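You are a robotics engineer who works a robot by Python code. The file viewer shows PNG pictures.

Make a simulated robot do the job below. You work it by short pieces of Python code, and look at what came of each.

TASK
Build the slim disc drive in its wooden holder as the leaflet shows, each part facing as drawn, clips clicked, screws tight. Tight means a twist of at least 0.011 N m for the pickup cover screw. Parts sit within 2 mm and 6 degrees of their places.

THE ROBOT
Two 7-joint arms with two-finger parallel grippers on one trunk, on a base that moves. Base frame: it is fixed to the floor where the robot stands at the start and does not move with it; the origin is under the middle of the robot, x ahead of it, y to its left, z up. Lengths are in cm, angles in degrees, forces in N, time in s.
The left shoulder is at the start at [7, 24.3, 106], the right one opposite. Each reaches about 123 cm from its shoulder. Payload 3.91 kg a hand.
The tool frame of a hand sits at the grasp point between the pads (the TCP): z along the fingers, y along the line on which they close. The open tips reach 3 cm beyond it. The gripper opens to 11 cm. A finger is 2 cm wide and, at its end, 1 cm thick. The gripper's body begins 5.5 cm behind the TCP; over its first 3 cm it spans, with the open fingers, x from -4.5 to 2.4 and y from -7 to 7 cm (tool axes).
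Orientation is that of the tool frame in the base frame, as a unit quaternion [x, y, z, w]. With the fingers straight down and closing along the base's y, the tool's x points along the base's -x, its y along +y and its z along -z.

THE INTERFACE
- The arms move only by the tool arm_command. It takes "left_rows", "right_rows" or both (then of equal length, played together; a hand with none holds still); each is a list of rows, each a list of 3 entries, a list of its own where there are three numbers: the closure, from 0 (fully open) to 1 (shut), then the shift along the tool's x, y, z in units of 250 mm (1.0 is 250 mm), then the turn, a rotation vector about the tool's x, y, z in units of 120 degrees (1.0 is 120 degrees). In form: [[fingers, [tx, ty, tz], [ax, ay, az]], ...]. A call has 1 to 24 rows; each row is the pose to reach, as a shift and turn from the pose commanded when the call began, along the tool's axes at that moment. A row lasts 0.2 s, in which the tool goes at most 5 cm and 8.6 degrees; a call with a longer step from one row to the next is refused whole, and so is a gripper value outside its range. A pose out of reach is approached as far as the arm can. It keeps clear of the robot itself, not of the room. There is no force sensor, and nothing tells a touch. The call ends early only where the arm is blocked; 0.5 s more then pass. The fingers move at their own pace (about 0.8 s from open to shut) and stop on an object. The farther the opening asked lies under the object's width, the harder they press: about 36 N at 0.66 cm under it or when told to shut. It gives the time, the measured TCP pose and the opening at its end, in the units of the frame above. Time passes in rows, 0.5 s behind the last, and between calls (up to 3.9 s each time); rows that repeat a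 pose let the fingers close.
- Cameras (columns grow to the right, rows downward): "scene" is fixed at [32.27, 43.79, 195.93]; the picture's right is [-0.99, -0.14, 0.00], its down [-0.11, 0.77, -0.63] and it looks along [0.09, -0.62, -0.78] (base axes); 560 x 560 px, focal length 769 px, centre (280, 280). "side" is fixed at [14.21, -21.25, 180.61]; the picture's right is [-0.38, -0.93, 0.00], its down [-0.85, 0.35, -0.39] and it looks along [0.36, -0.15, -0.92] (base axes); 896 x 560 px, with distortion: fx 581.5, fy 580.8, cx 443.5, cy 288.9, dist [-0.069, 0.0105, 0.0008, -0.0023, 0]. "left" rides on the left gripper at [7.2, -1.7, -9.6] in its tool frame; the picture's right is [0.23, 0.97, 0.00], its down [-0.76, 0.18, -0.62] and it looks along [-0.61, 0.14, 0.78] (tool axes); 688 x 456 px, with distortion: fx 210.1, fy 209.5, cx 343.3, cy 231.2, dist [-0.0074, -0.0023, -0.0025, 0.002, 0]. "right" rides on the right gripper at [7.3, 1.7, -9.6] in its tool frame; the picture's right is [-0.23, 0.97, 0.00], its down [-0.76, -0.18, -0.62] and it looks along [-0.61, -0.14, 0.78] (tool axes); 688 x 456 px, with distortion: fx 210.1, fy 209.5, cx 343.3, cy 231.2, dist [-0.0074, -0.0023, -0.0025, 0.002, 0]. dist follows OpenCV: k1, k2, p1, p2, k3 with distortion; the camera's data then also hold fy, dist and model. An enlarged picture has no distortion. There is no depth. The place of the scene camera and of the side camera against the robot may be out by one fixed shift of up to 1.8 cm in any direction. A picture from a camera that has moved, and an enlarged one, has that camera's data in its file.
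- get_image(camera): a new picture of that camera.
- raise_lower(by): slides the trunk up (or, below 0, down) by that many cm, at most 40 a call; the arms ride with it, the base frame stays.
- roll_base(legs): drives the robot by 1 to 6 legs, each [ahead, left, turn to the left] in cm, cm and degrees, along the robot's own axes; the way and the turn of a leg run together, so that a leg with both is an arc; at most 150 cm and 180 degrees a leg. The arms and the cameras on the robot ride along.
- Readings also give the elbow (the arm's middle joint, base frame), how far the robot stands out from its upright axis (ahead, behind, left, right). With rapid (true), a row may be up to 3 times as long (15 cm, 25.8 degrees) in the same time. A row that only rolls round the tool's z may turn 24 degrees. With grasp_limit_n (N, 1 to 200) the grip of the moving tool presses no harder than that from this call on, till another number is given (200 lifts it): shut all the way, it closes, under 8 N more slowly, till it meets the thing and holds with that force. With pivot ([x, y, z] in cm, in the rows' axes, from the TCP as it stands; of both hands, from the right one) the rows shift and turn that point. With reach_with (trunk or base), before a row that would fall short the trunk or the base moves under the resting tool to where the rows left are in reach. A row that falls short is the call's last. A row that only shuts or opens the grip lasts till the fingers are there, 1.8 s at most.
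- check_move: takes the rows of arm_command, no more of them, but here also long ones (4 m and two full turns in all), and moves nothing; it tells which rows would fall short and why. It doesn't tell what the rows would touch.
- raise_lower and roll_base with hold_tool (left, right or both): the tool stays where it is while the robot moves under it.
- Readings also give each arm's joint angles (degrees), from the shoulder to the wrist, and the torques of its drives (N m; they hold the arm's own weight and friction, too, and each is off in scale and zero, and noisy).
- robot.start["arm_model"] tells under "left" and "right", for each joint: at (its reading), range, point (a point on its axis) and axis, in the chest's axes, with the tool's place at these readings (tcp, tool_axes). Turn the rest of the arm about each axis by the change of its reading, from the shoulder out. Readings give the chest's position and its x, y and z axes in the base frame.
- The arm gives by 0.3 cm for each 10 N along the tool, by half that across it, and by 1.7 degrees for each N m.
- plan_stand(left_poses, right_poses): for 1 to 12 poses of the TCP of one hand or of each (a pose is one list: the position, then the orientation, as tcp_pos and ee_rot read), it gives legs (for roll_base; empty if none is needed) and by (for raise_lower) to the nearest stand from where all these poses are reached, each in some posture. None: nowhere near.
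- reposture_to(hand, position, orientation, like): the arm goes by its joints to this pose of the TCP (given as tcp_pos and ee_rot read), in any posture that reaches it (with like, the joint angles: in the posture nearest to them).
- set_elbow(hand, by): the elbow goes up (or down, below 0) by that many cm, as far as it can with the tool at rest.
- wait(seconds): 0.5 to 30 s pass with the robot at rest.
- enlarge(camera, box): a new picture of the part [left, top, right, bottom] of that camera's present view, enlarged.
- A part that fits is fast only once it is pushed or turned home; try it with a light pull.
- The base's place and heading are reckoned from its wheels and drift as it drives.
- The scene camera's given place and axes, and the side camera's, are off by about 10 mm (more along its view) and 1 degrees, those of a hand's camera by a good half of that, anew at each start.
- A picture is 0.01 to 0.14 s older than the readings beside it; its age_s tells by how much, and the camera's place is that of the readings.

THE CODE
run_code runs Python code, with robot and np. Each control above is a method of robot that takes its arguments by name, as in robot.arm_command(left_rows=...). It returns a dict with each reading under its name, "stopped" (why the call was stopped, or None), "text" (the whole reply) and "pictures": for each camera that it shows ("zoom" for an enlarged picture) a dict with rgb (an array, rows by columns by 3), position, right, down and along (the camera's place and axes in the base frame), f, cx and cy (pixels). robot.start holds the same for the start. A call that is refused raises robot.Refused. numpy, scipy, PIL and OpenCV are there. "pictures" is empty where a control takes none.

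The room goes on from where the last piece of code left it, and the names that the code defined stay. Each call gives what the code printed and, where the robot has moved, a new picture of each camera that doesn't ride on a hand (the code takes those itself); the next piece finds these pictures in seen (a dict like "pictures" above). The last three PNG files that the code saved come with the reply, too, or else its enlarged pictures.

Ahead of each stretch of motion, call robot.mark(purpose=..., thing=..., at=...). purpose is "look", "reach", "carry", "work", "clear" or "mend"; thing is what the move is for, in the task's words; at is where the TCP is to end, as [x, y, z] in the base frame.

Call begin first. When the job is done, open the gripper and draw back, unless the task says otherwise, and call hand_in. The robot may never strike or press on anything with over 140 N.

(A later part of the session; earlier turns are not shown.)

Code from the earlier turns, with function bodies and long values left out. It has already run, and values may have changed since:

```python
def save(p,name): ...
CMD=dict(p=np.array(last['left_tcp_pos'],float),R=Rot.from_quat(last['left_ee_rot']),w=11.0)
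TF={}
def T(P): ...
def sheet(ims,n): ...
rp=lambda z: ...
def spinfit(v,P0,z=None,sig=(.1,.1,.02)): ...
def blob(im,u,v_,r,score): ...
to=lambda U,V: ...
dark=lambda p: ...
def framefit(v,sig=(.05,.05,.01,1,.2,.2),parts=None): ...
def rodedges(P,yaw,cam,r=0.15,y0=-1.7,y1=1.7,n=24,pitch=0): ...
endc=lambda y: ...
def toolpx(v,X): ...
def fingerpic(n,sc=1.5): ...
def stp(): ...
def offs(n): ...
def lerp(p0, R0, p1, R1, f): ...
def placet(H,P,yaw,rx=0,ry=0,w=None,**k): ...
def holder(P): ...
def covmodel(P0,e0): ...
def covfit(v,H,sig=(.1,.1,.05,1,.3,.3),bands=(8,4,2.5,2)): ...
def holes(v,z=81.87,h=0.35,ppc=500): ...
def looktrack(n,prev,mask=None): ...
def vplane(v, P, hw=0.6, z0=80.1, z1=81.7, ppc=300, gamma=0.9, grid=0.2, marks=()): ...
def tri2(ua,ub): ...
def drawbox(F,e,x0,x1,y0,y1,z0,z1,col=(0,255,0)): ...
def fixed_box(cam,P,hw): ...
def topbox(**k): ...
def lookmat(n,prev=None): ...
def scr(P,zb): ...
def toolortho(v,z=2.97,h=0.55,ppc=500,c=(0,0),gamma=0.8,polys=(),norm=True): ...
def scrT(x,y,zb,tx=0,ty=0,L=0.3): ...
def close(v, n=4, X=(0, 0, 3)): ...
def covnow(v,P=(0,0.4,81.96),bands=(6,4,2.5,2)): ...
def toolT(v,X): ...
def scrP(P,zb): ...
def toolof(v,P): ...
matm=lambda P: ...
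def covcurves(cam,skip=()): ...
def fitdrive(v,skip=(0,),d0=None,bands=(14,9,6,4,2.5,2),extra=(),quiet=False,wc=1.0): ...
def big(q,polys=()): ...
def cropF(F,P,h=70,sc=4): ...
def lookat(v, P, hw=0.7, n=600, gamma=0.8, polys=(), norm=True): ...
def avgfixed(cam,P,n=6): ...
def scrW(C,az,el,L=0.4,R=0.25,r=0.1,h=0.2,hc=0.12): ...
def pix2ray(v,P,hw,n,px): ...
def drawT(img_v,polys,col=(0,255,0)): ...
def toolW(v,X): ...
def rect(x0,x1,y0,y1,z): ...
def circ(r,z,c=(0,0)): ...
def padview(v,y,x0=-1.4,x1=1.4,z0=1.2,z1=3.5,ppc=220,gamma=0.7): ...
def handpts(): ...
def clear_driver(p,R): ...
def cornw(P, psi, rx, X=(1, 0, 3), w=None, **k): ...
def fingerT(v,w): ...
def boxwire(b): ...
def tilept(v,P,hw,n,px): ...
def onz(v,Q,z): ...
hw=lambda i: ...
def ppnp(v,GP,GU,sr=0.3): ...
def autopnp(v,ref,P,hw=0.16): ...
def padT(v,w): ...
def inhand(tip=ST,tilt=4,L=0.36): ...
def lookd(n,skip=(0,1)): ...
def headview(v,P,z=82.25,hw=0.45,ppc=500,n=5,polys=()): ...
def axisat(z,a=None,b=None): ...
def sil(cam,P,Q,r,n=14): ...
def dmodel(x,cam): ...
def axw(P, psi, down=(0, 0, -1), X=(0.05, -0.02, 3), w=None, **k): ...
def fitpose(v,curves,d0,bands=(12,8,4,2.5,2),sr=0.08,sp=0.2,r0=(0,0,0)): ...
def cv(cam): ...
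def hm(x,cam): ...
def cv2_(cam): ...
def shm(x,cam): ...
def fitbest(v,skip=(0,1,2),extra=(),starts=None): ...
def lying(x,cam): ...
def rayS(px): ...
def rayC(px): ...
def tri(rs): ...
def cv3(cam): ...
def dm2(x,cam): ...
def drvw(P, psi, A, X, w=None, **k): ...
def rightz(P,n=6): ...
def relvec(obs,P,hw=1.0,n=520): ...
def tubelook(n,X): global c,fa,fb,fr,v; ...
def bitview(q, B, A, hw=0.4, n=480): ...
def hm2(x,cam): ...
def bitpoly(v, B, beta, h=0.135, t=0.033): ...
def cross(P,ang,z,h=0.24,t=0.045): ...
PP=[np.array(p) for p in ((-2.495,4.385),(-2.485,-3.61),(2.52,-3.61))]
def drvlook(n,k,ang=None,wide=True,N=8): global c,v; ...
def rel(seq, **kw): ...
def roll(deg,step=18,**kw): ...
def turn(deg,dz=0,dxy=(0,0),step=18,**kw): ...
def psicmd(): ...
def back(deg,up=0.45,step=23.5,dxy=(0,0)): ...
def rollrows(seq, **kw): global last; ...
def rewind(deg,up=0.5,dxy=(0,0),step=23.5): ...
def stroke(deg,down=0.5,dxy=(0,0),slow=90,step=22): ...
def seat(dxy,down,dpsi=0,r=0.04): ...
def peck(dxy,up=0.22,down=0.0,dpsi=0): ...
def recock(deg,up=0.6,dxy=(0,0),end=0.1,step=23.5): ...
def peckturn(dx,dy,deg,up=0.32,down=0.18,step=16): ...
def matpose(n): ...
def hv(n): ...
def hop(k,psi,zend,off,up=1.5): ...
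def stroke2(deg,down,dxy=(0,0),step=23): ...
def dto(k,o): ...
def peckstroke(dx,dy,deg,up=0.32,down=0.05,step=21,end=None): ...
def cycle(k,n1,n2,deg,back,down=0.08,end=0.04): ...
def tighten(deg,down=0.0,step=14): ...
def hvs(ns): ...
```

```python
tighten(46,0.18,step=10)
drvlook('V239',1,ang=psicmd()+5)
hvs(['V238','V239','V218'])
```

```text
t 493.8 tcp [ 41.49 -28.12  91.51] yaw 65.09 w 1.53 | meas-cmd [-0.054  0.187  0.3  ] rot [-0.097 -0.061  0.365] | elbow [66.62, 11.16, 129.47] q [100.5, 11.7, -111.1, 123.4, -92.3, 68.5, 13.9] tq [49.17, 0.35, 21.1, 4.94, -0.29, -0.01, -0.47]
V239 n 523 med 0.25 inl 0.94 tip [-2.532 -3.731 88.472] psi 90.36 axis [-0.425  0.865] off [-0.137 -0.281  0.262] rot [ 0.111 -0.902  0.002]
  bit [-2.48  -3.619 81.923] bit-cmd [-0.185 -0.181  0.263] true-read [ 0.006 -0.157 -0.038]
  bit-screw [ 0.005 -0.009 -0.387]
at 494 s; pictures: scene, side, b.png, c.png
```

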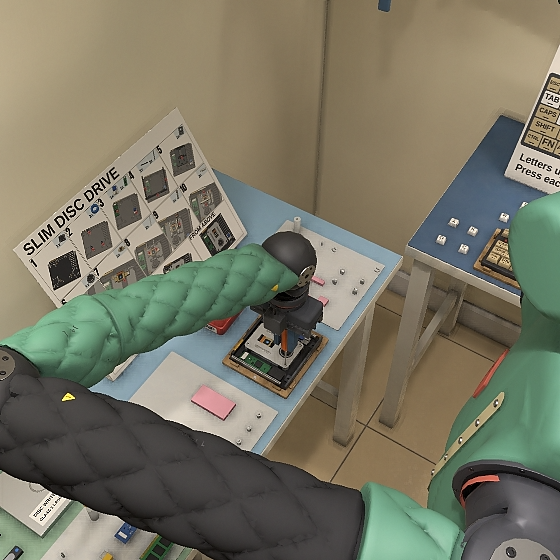

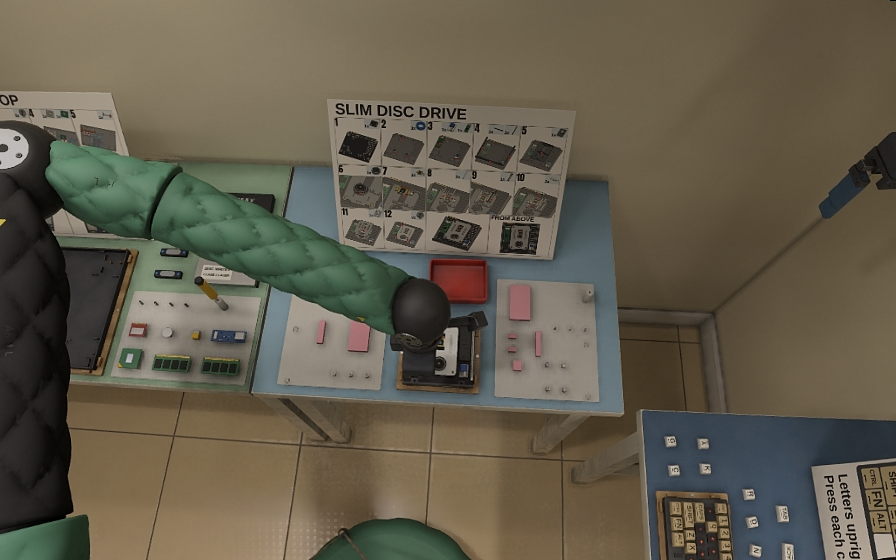

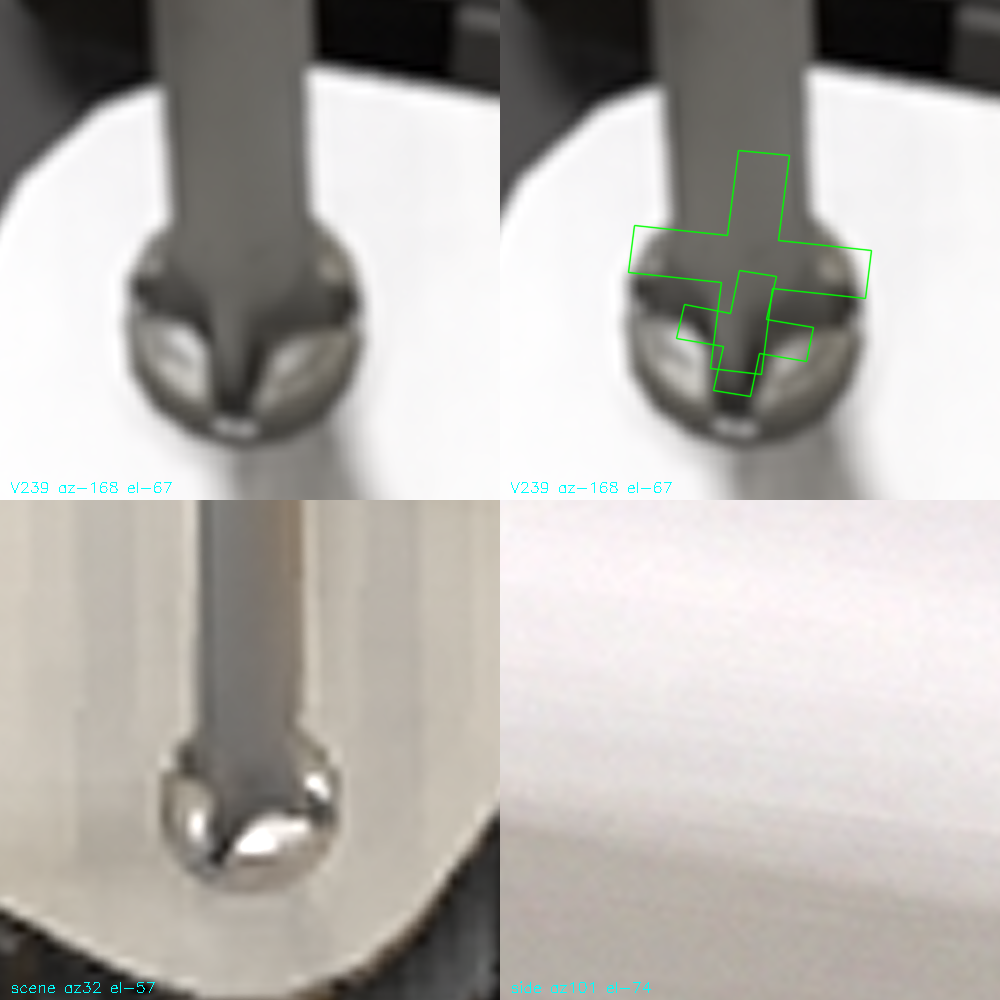

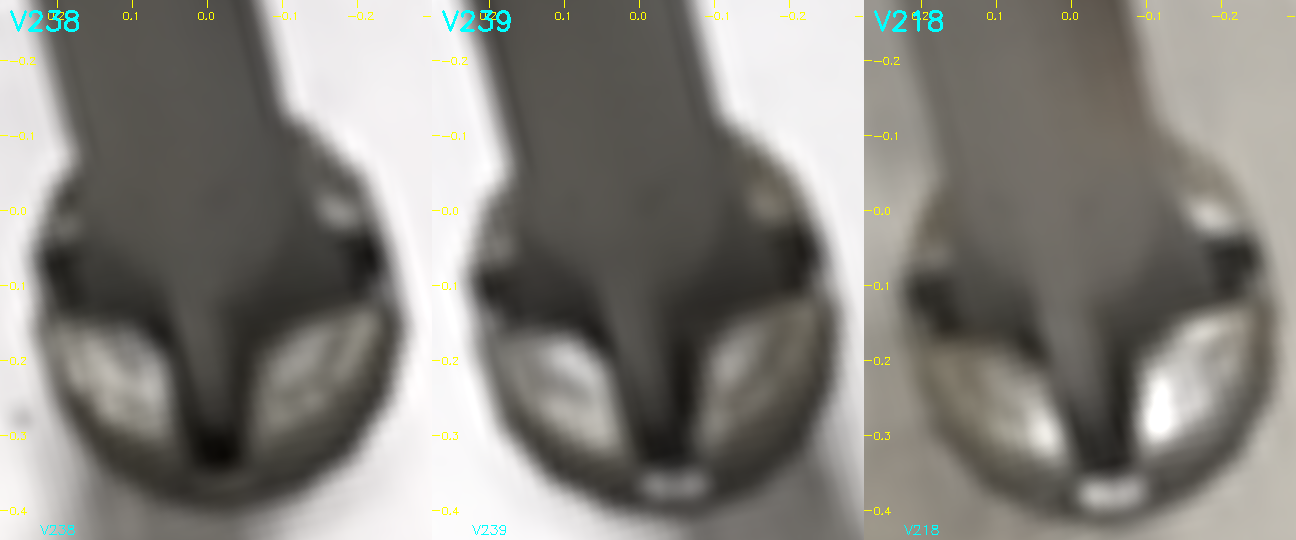

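```python
tighten(45,0.0,step=10)
drvlook('V240',1,ang=psicmd()+6)
hvs(['V239','V240','V218'])
for n in ['V232','V234','V238','V239','V240']:
    try: matpose(n)
    except Exception as e: print(n,e)
```

```text
t 495.2 tcp [ 41.51 -28.14  91.51] yaw 19.92 w 1.53 | meas-cmd [-0.034  0.167  0.3  ] rot [ 0.358 -0.054  0.197] | elbow [67.01, 10.84, 130.07] q [101.2, 11.3, -111.8, 123.3, -91.8, 67.8, -31.2] tq [48.87, -1.49, 21.47, 4.27, -0.61, -0.28, -0.56]
V240 n 518 med 0.33 inl 0.90 tip [-2.508 -3.591 88.537] psi 45.61 axis [-0.39  0.26] off [-0.113 -0.141  0.327] rot [-0.118 -0.35   0.41 ]
  bit [-2.473 -3.623 81.987] bit-cmd [-0.157 -0.111  0.327] true-read [ 0.041 -0.033  0.027]
  bit-screw [ 0.012 -0.013 -0.323]
V232 psi-cmd (mat) 0.20 tray yaw 0.03 tray shift [-0.02 -0.    0.02]
V234 psi-cmd (mat) 0.11 tray yaw -0.05 tray shift [-0.02 -0.02  0.07]
V238 psi-cmd (mat) -0.06 tray yaw 0.14 tray shift [0.01 0.03 0.04]
V239 psi-cmd (mat) 0.40 tray yaw 0.04 tray shift [0.05 0.03 0.11]
V240 psi-cmd (mat) 0.32 tray yaw -0.28 tray shift [-0.    0.02  0.02]
at 495 s; pictures: scene, side, b.png, c.png
```

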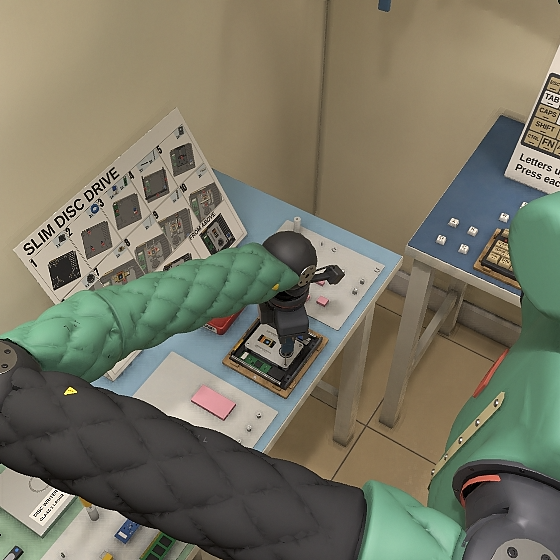

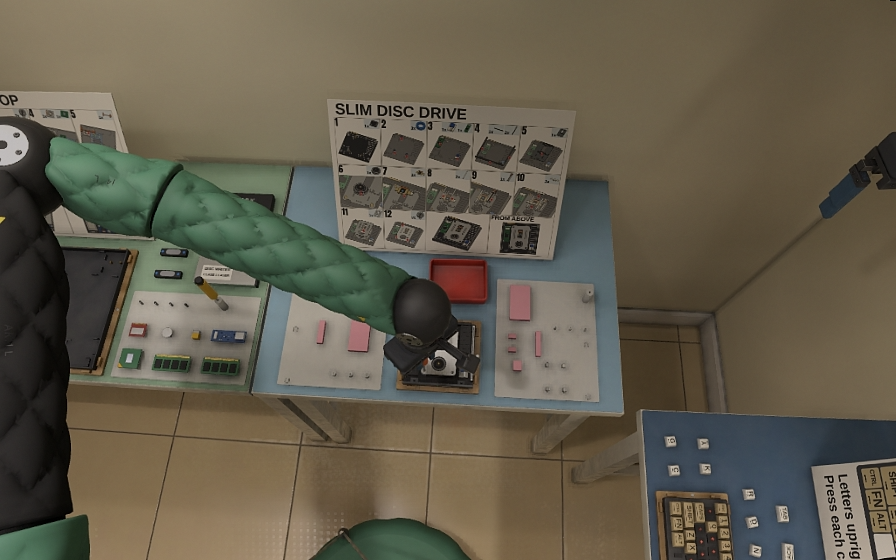

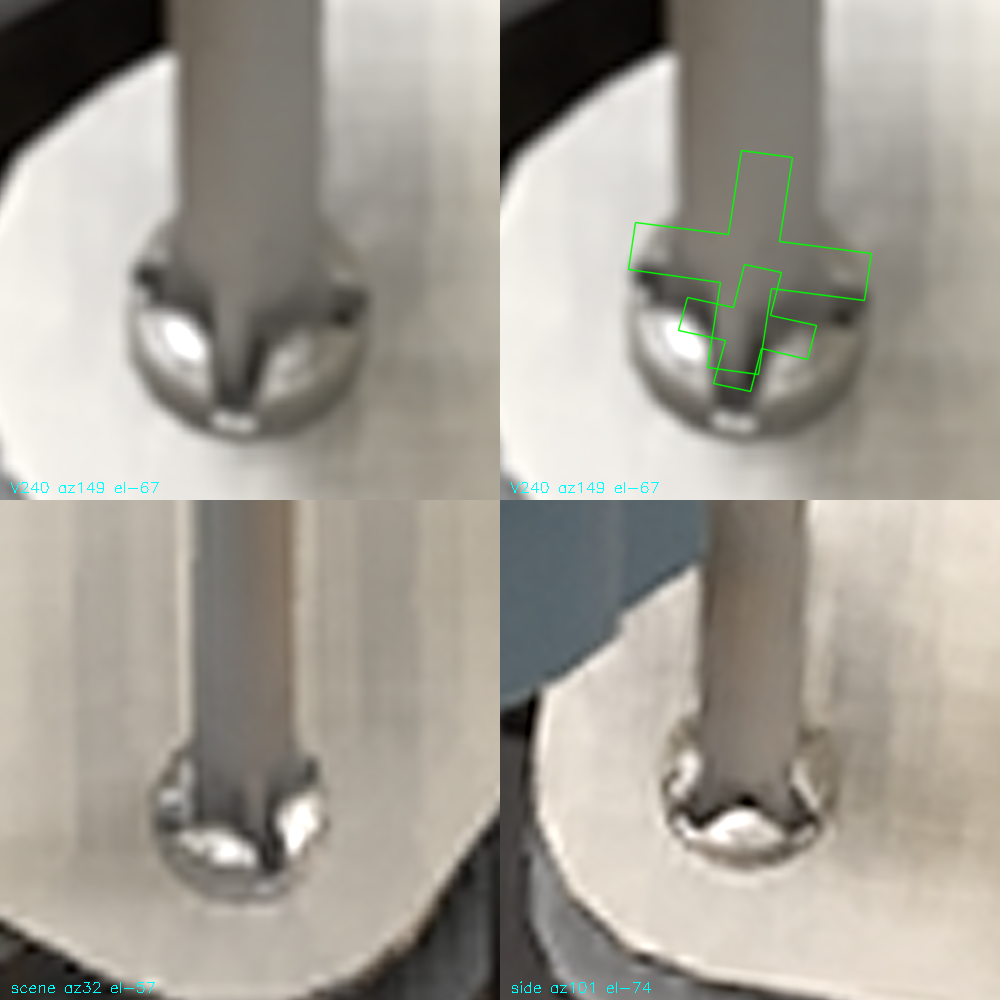

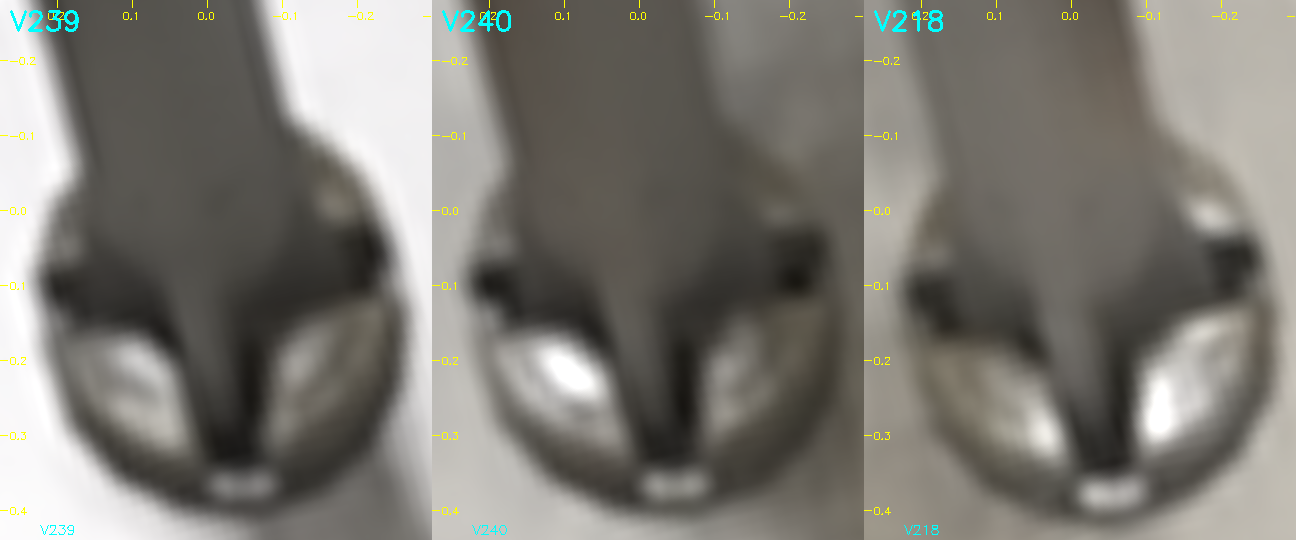

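```python
tighten(72,0.0,step=11)
drvlook('V241',1,ang=psicmd()+6)
hvs(['V240','V241','V218'])
matpose('V241')
```

```text
t 497.0 tcp [ 41.47 -28.25  91.73] yaw -51.44 w 1.53 | meas-cmd [-0.074  0.057  0.52 ] rot [-0.254 -0.258  0.835] | elbow [66.53, 11.23, 130.84] q [101.9, 11.2, -112.5, 123.7, -92.1, 66.6, -102.4] tq [49.0, 0.88, 21.23, 5.32, -0.27, 0.22, -0.52]
V241 n 429 med 0.23 inl 0.88 tip [-2.488 -3.61  88.568] psi -25.72 axis [0.135 0.395] off [-0.093 -0.16   0.358] rot [-0.04  -0.037  0.448]
  bit [-2.505 -3.66  82.018] bit-cmd [-0.075 -0.116  0.358] true-read [-0.079 -0.086 -0.162]
  bit-screw [-0.02  -0.05  -0.292]
V241 psi-cmd (mat) 0.80 tray yaw -0.48 tray shift [-0.04  0.01 -0.  ]
at 497 s; pictures: scene, side, b.png, c.png
```

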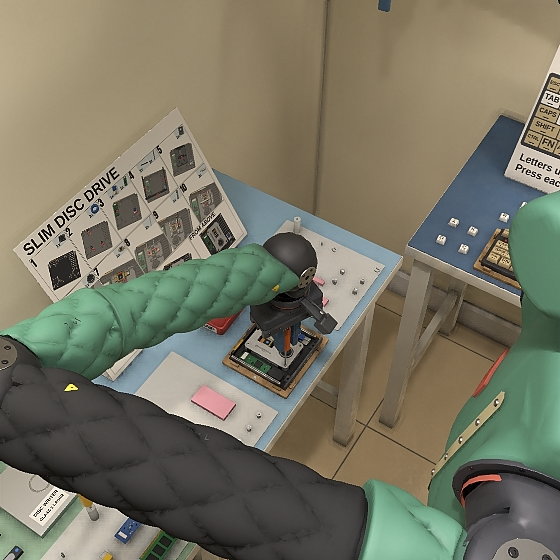

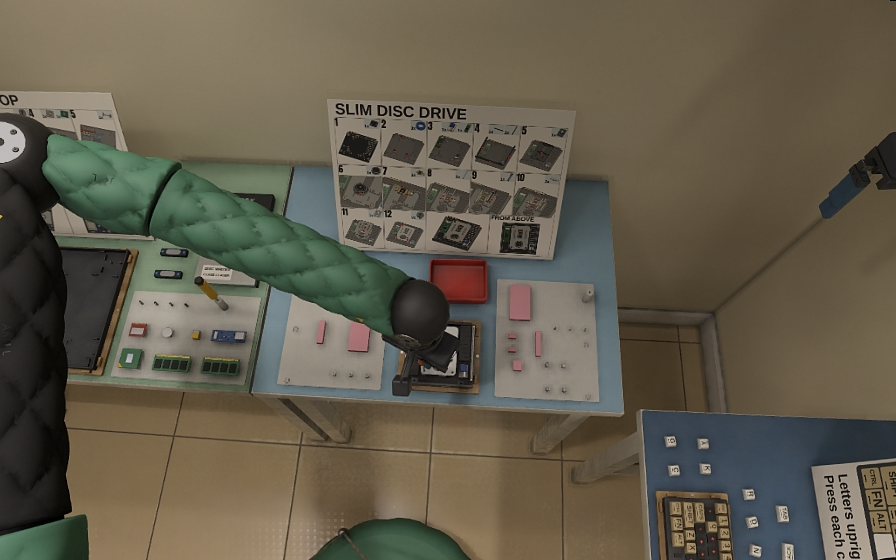

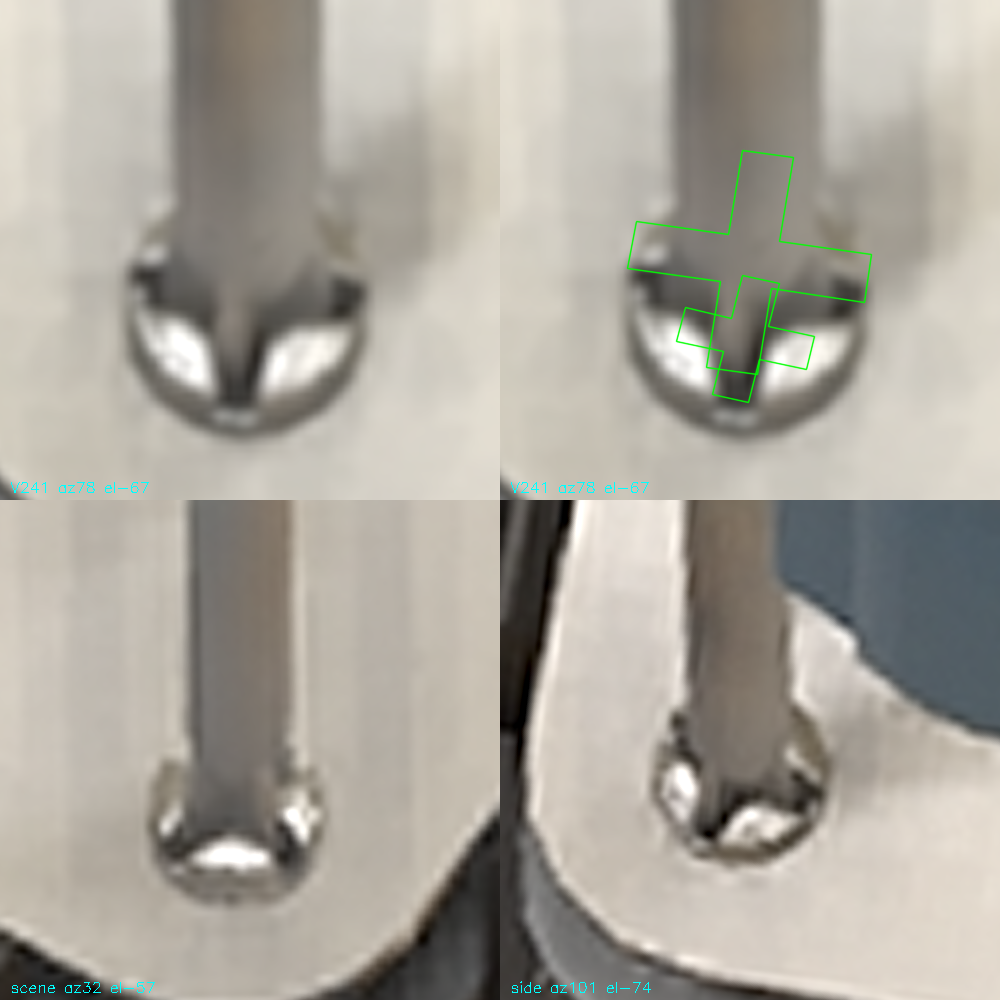

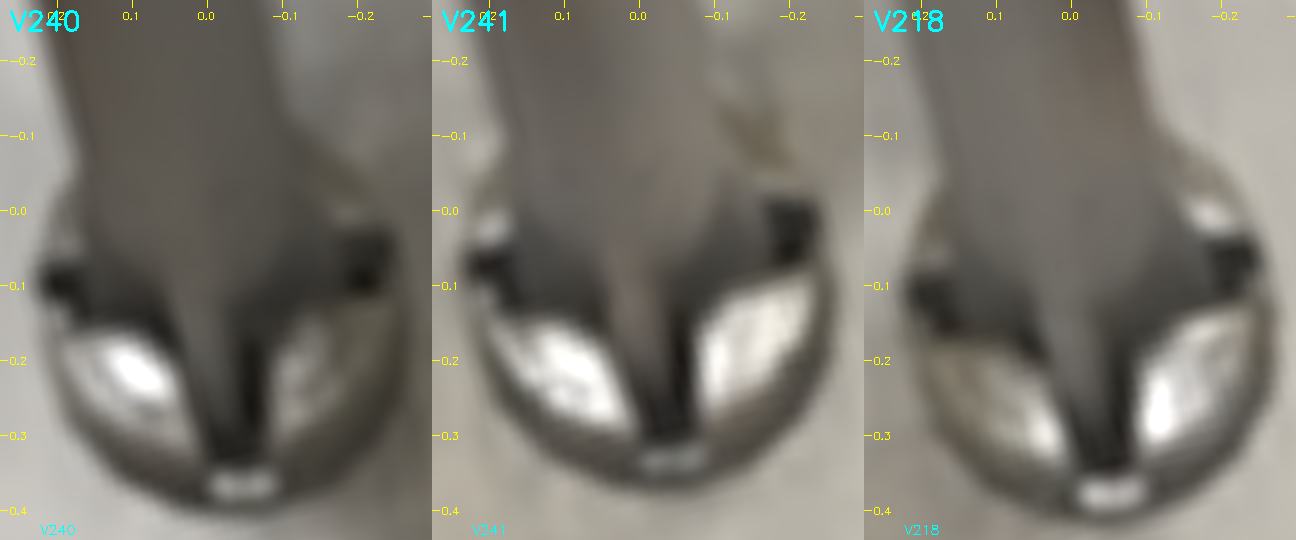

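```python
def hop2(k,psi,zcmd,o,up=1.6):
    d=np.r_[dto(k,o),zcmd+9.55-CMD['p'][2]]; deg=psi-psicmd()
    L=np.hypot(d[0],d[1]); m=max(3,int(np.ceil(L/2.2))+1); fr=(1-np.cos(np.pi*np.arange(1,m+1)/m))/2
    seq=[(0,0,0.1,-3),(0,0,0.6,-4),(0,0,up*0.85,-8)]+[(d[0]*f,d[1]*f,up,-8-8*(i+1)) for i,f in enumerate(fr)]
    a0=8+8*m; n=int(np.ceil((deg-6-a0)/23.5))
    seq+=[(d[0],d[1],up,-(a0+(deg-6-a0)*(i+1)/n)) for i in range(n)]
    seq+=[(d[0],d[1],(up+d[2])/2,-deg),(d[0],d[1],d[2],-deg)]
    return seq,CMD['p']+TF['R'].apply(d)
seq,tg=hop2(0,202,82.5,(0.05,0.14))
print(len(seq),np.round(seq,2)[[0,1,2,3,4,5,6,7,-3,-2,-1]])
robot.mark(purpose='carry',thing='screwdriver to the rear pickup cover screw',at=[float(x) for x in tg])
rollrows(seq)
drvlook('V242',0,ang=22)
```

```text
18 [[   0.      0.      0.1    -3.  ]
 [   0.      0.      0.6    -4.  ]
 [   0.      0.      1.36   -8.  ]
 [  -0.      0.76    1.6   -16.  ]
 [  -0.02    2.76    1.6   -24.  ]
 [  -0.03    5.22    1.6   -32.  ]
 [  -0.05    7.21    1.6   -40.  ]
 [  -0.05    7.98    1.6   -48.  ]
 [  -0.05    7.98    1.6  -223.  ]
 [  -0.05    7.98    1.22 -229.  ]
 [  -0.05    7.98    0.84 -229.  ]]
t 500.9 tcp [ 48.77 -31.52  92.32] yaw -183.21 w 1.53 | meas-cmd [-0.007  0.147  0.27 ] rot [0.232 0.108 0.066] | elbow [65.74, 10.03, 134.7] q [106.3, 10.0, -116.6, 114.8, -84.6, 62.1, 115.0] tq [55.64, 1.22, 25.94, 1.53, -0.46, 0.19, -0.48]
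V242 n 375 med 0.23 inl 0.94 tip [-2.604  4.339 89.187] psi -157.75 axis [-0.221 -0.211] off [-0.159 -0.186  0.137] rot [ 0.058 -0.012  0.18 ]
  bit [-2.679  4.403 82.637] bit-cmd [-0.185 -0.211  0.137] true-read [-0.021 -0.107 -0.133]
  bit-screw [-0.184  0.018  0.327]
at 501 s; pictures: scene, side, b.png
```

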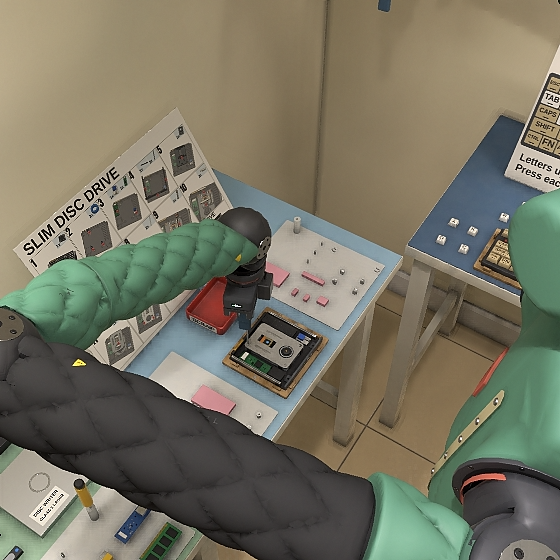

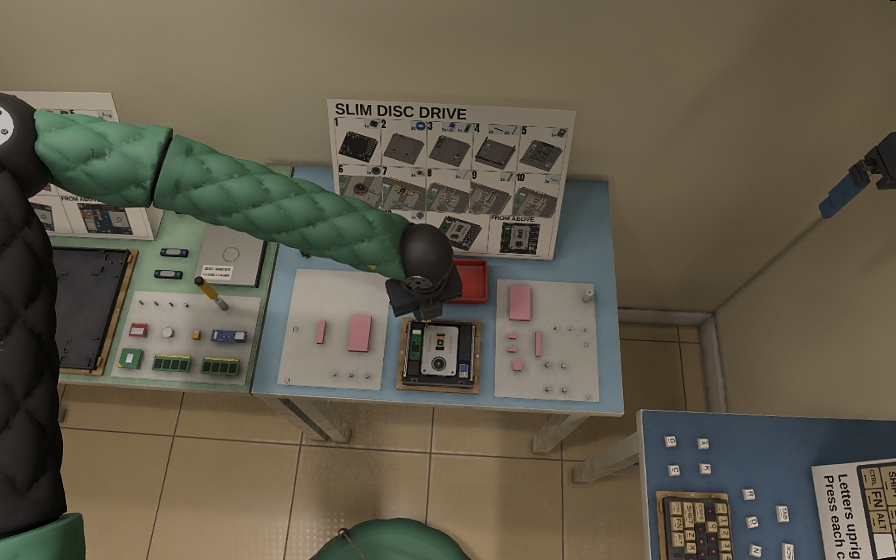

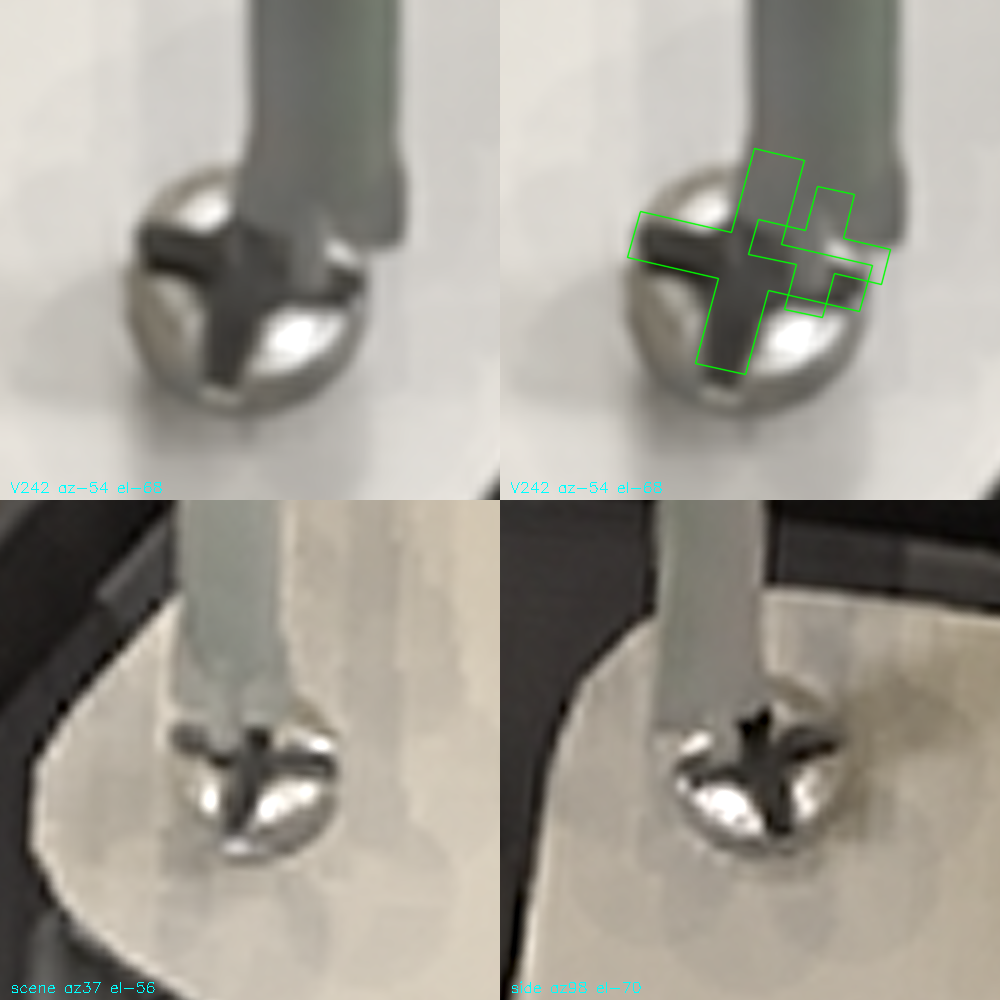

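```python
ims=[]
for k,ang in [(1,-21),(2,6)]:
    P=np.r_[PP[k],82.15]
    for cam in ['scene','side']:
        f=avgfixed(cam,P,6); ims.append(lookat(f,P,hw=0.7,n=420,polys=[cross(PP[k]+np.array([0.0,0.0]),ang,82.13,t=0.01)]))
save(sheet(ims,2),'a.png')
hvs(['V242','V219','V222'])
```

```text
at 501 s; pictures: a.png, c.png
```

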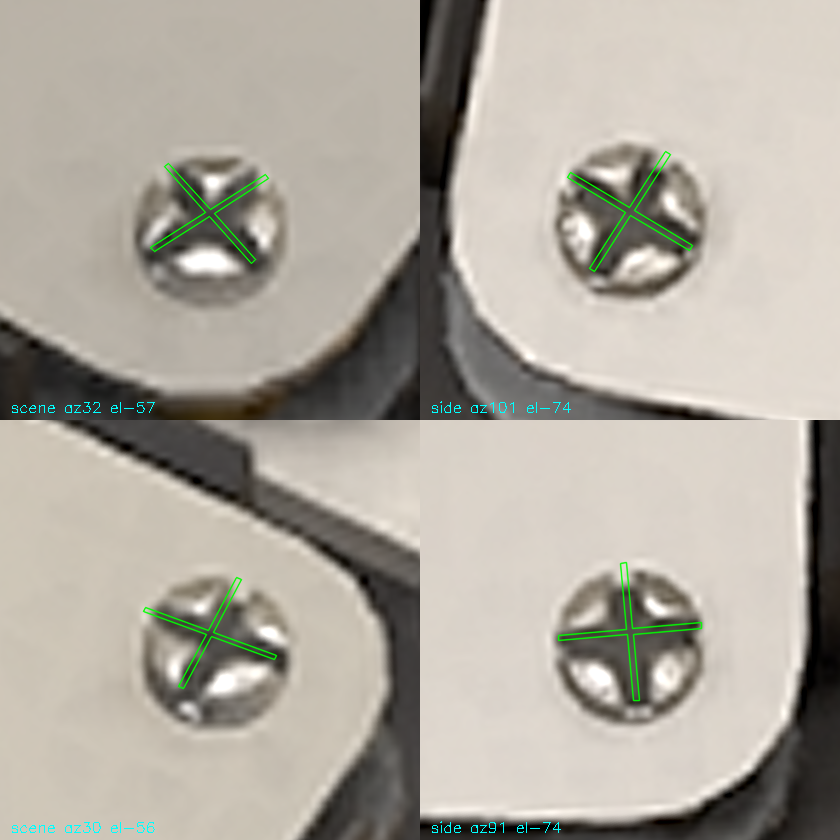

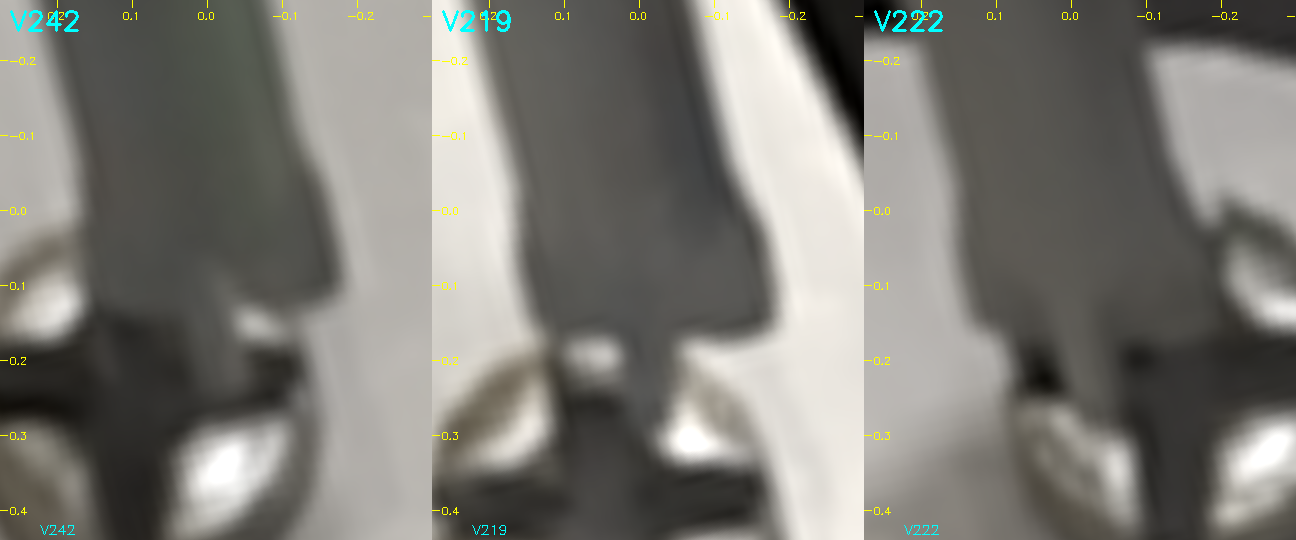

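```python
BIT=np.array([0.07,-0.012,9.53])
robot.mark(purpose='work',thing='rear pickup cover screw: drive it tight with the screwdriver',at=[float(x) for x in CMD['p']+np.array([0,0,-0.6])])
rollrows([(0.16,0.035,-0.08,0),(0.16,0.035,-0.3,0),(0.16,0.035,-0.56,0)])
drvlook('V243',0,ang=22)
```

```text
t 501.7 tcp [ 48.73 -31.73  91.92] yaw -183.21 w 1.53 | meas-cmd [-0.011  0.096  0.43 ] rot [ 0.343 -0.01   0.066] | elbow [65.75, 9.69, 134.61] q [106.0, 9.7, -116.7, 114.6, -84.8, 62.1, 115.1] tq [52.9, 1.58, 22.66, 1.86, -0.07, 0.06, -0.52]
V243 n 374 med 0.21 inl 0.92 tip [-2.378  4.326 88.874] psi -157.81 axis [-0.352 -0.157] off [-0.093 -0.234  0.384] rot [0.042 0.001 0.119]
  bit [-2.455  4.368 82.345] bit-cmd [-0.133 -0.252  0.385] true-read [ 0.007 -0.176 -0.046]
  bit-screw [ 0.04  -0.017  0.035]
at 502 s; pictures: scene, side, b.png
```

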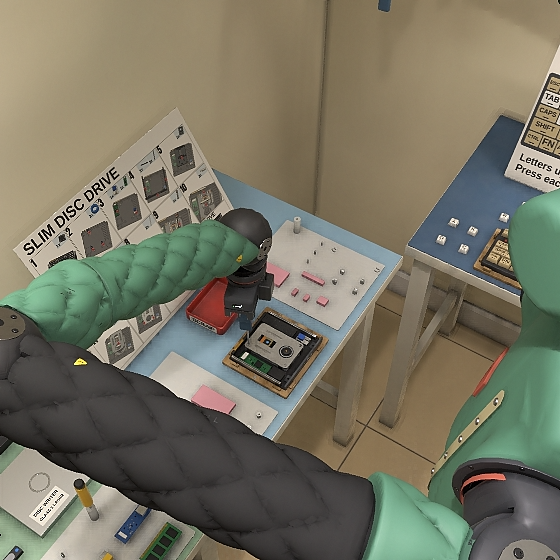

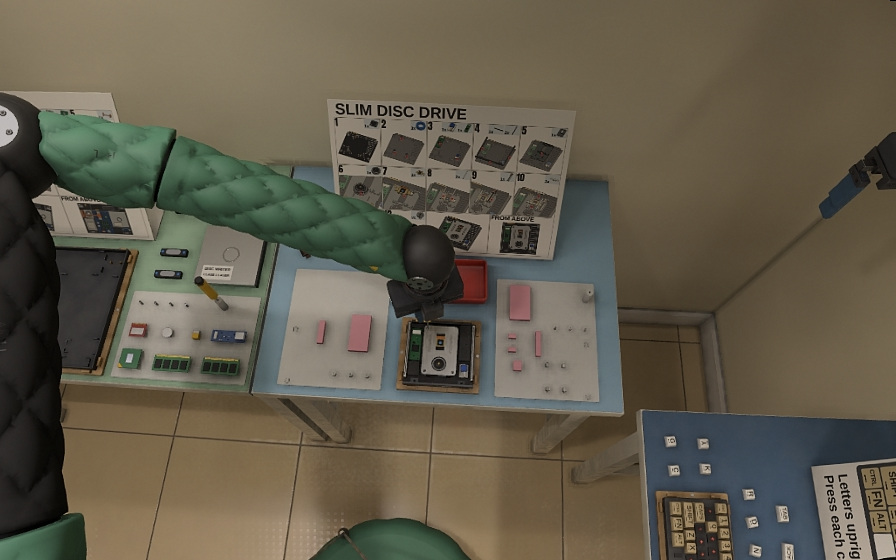

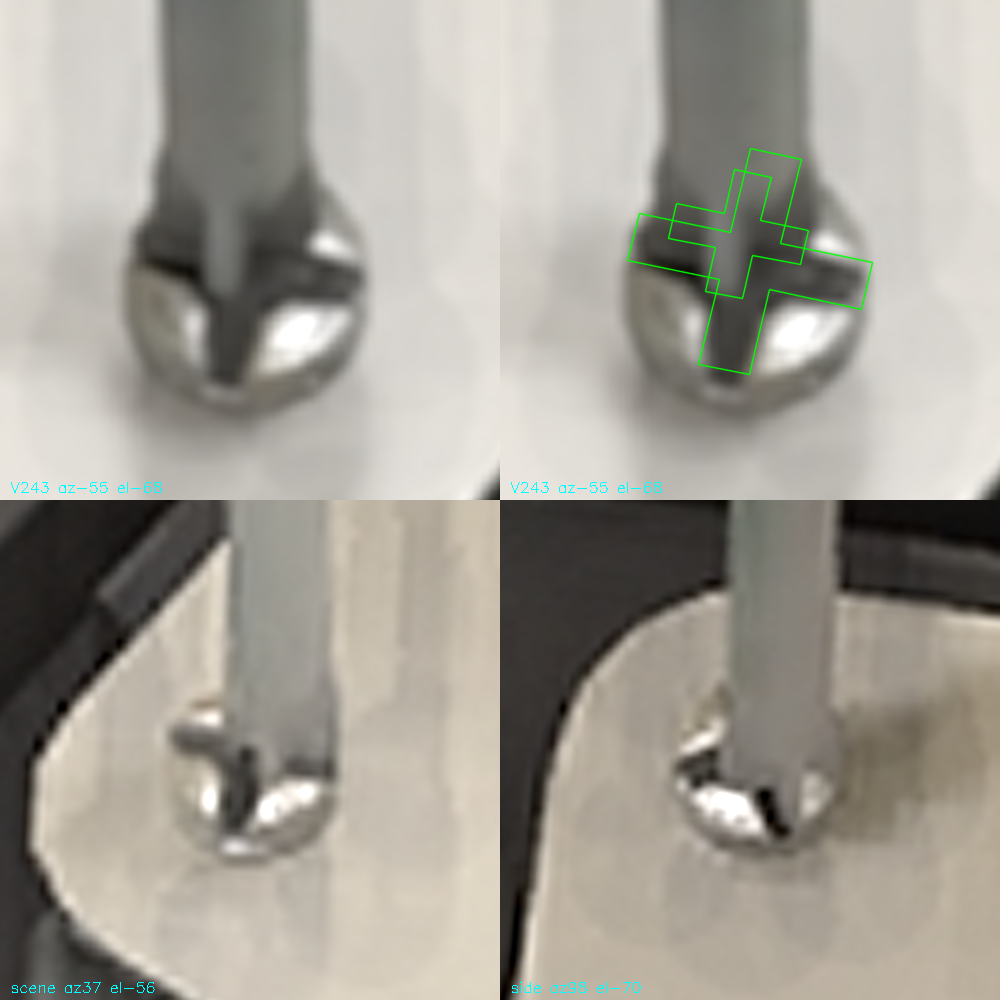

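```python
print(T(CMD['p'])[:2]-PP[0])
rollrows(peckstroke(-0.05,0.05,282,up=0.33,down=0.03,end=(-0.10,-0.01)))
drvlook('V244',0,ang=psicmd()+2)
```

```text
[0.21  0.175]
t 506.0 tcp [ 48.71 -31.54  91.67] yaw -105.27 w 1.53 | meas-cmd [-0.064  0.192  0.21 ] rot [-0.022 -0.161 -0.001] | elbow [66.9, 11.72, 130.26] q [100.8, 12.2, -111.9, 114.8, -88.8, 67.6, -166.6] tq [52.65, -0.94, 23.0, 4.43, -0.01, 0.25, -0.32]
V244 n 516 med 0.37 inl 0.86 tip [-2.448  4.407 88.706] psi -80.15 axis [-0.057  0.104] off [-0.063 -0.143  0.246] rot [ 0.029  0.043 -0.146]
  bit [-2.521  4.395 82.176] bit-cmd [-0.069 -0.131  0.246] true-read [ 0.086 -0.011  0.036]
  bit-screw [-0.026  0.01  -0.134]
at 506 s; pictures: scene, side, b.png
```

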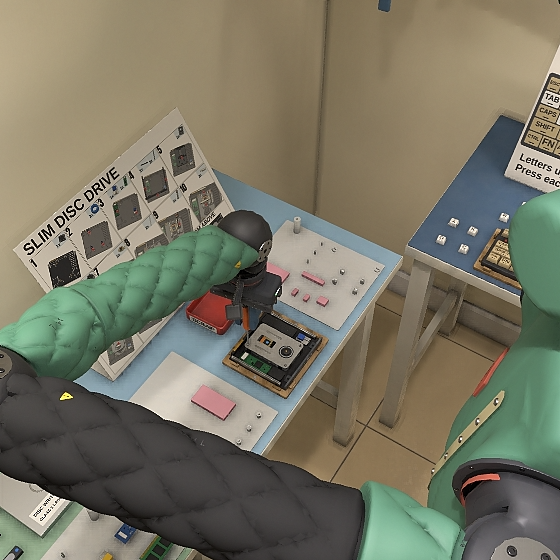

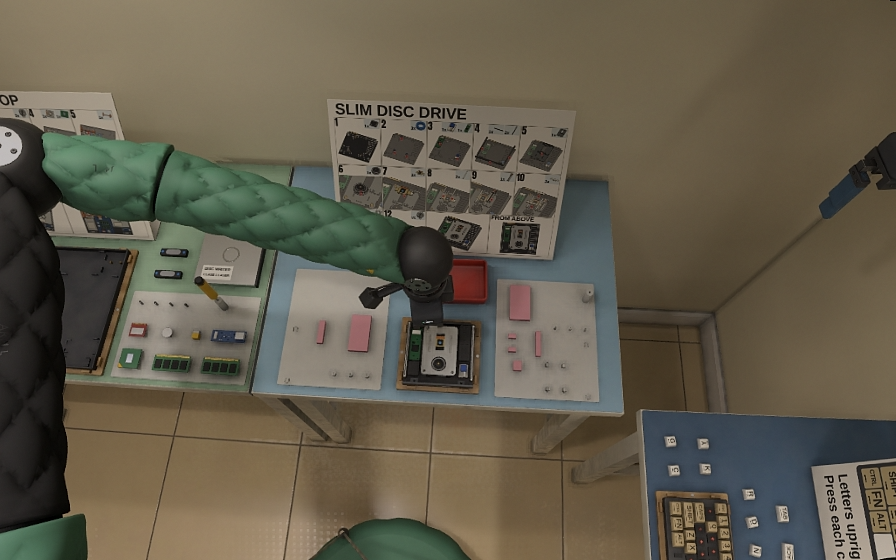

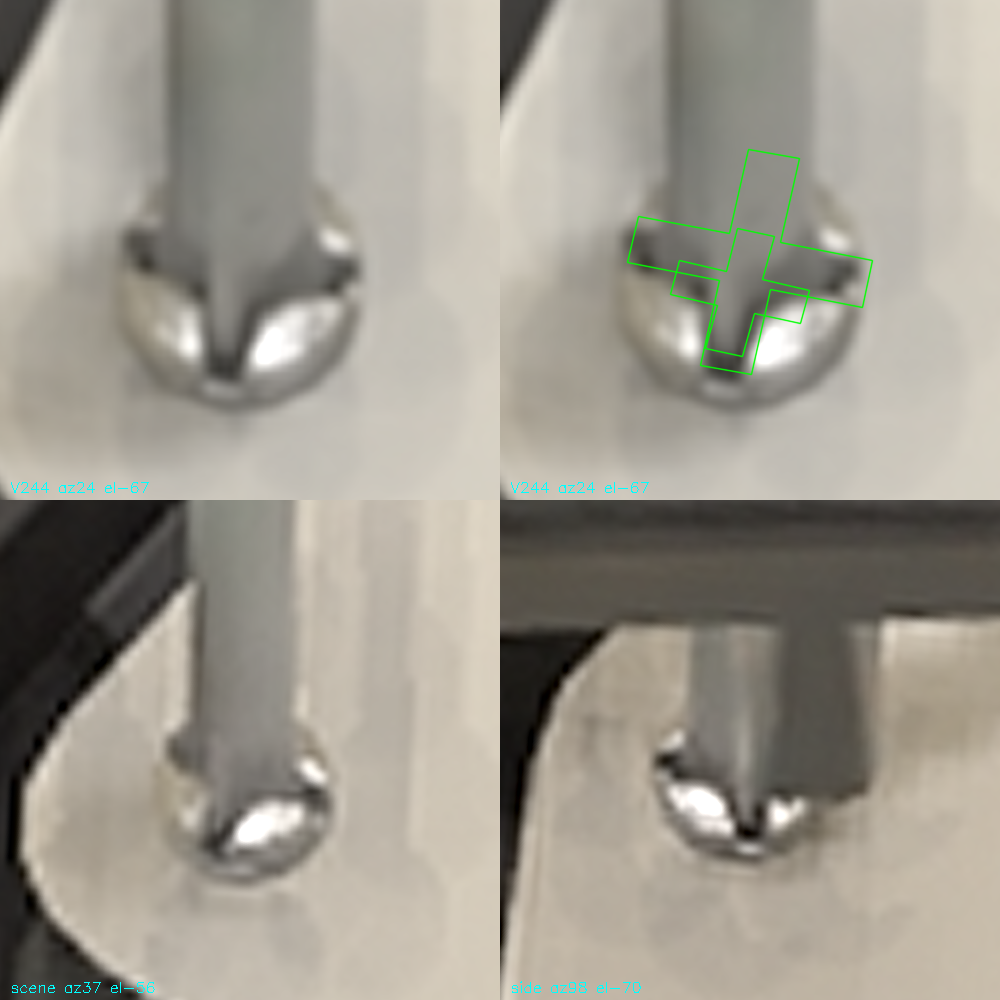

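```python
recock(272.5,up=0.65,dxy=(0.02,0.025),end=0.02)
drvlook('V245',0,ang=psicmd())
```

```text
t 509.5 tcp [ 48.65 -31.61  91.87] yaw -192.86 w 1.53 | meas-cmd [-0.138  0.151  0.39 ] rot [ 0.139  0.215 -0.084] | elbow [65.25, 9.44, 135.67] q [107.1, 9.3, -117.8, 114.5, -83.9, 60.7, 105.1] tq [52.27, 0.2, 21.72, 1.99, -0.67, 0.03, -0.3]
V245 n 347 med 0.15 inl 0.95 tip [-2.444  4.364 88.833] psi -167.60 axis [-0.198 -0.326] off [-0.079 -0.211  0.353] rot [ 0.178 -0.005 -0.018]
  bit [-2.493  4.392 82.303] bit-cmd [-0.101 -0.248  0.353] true-read [ 0.    -0.009 -0.037]
  bit-screw [ 0.002  0.007 -0.007]
at 510 s; pictures: scene, side, b.png
```

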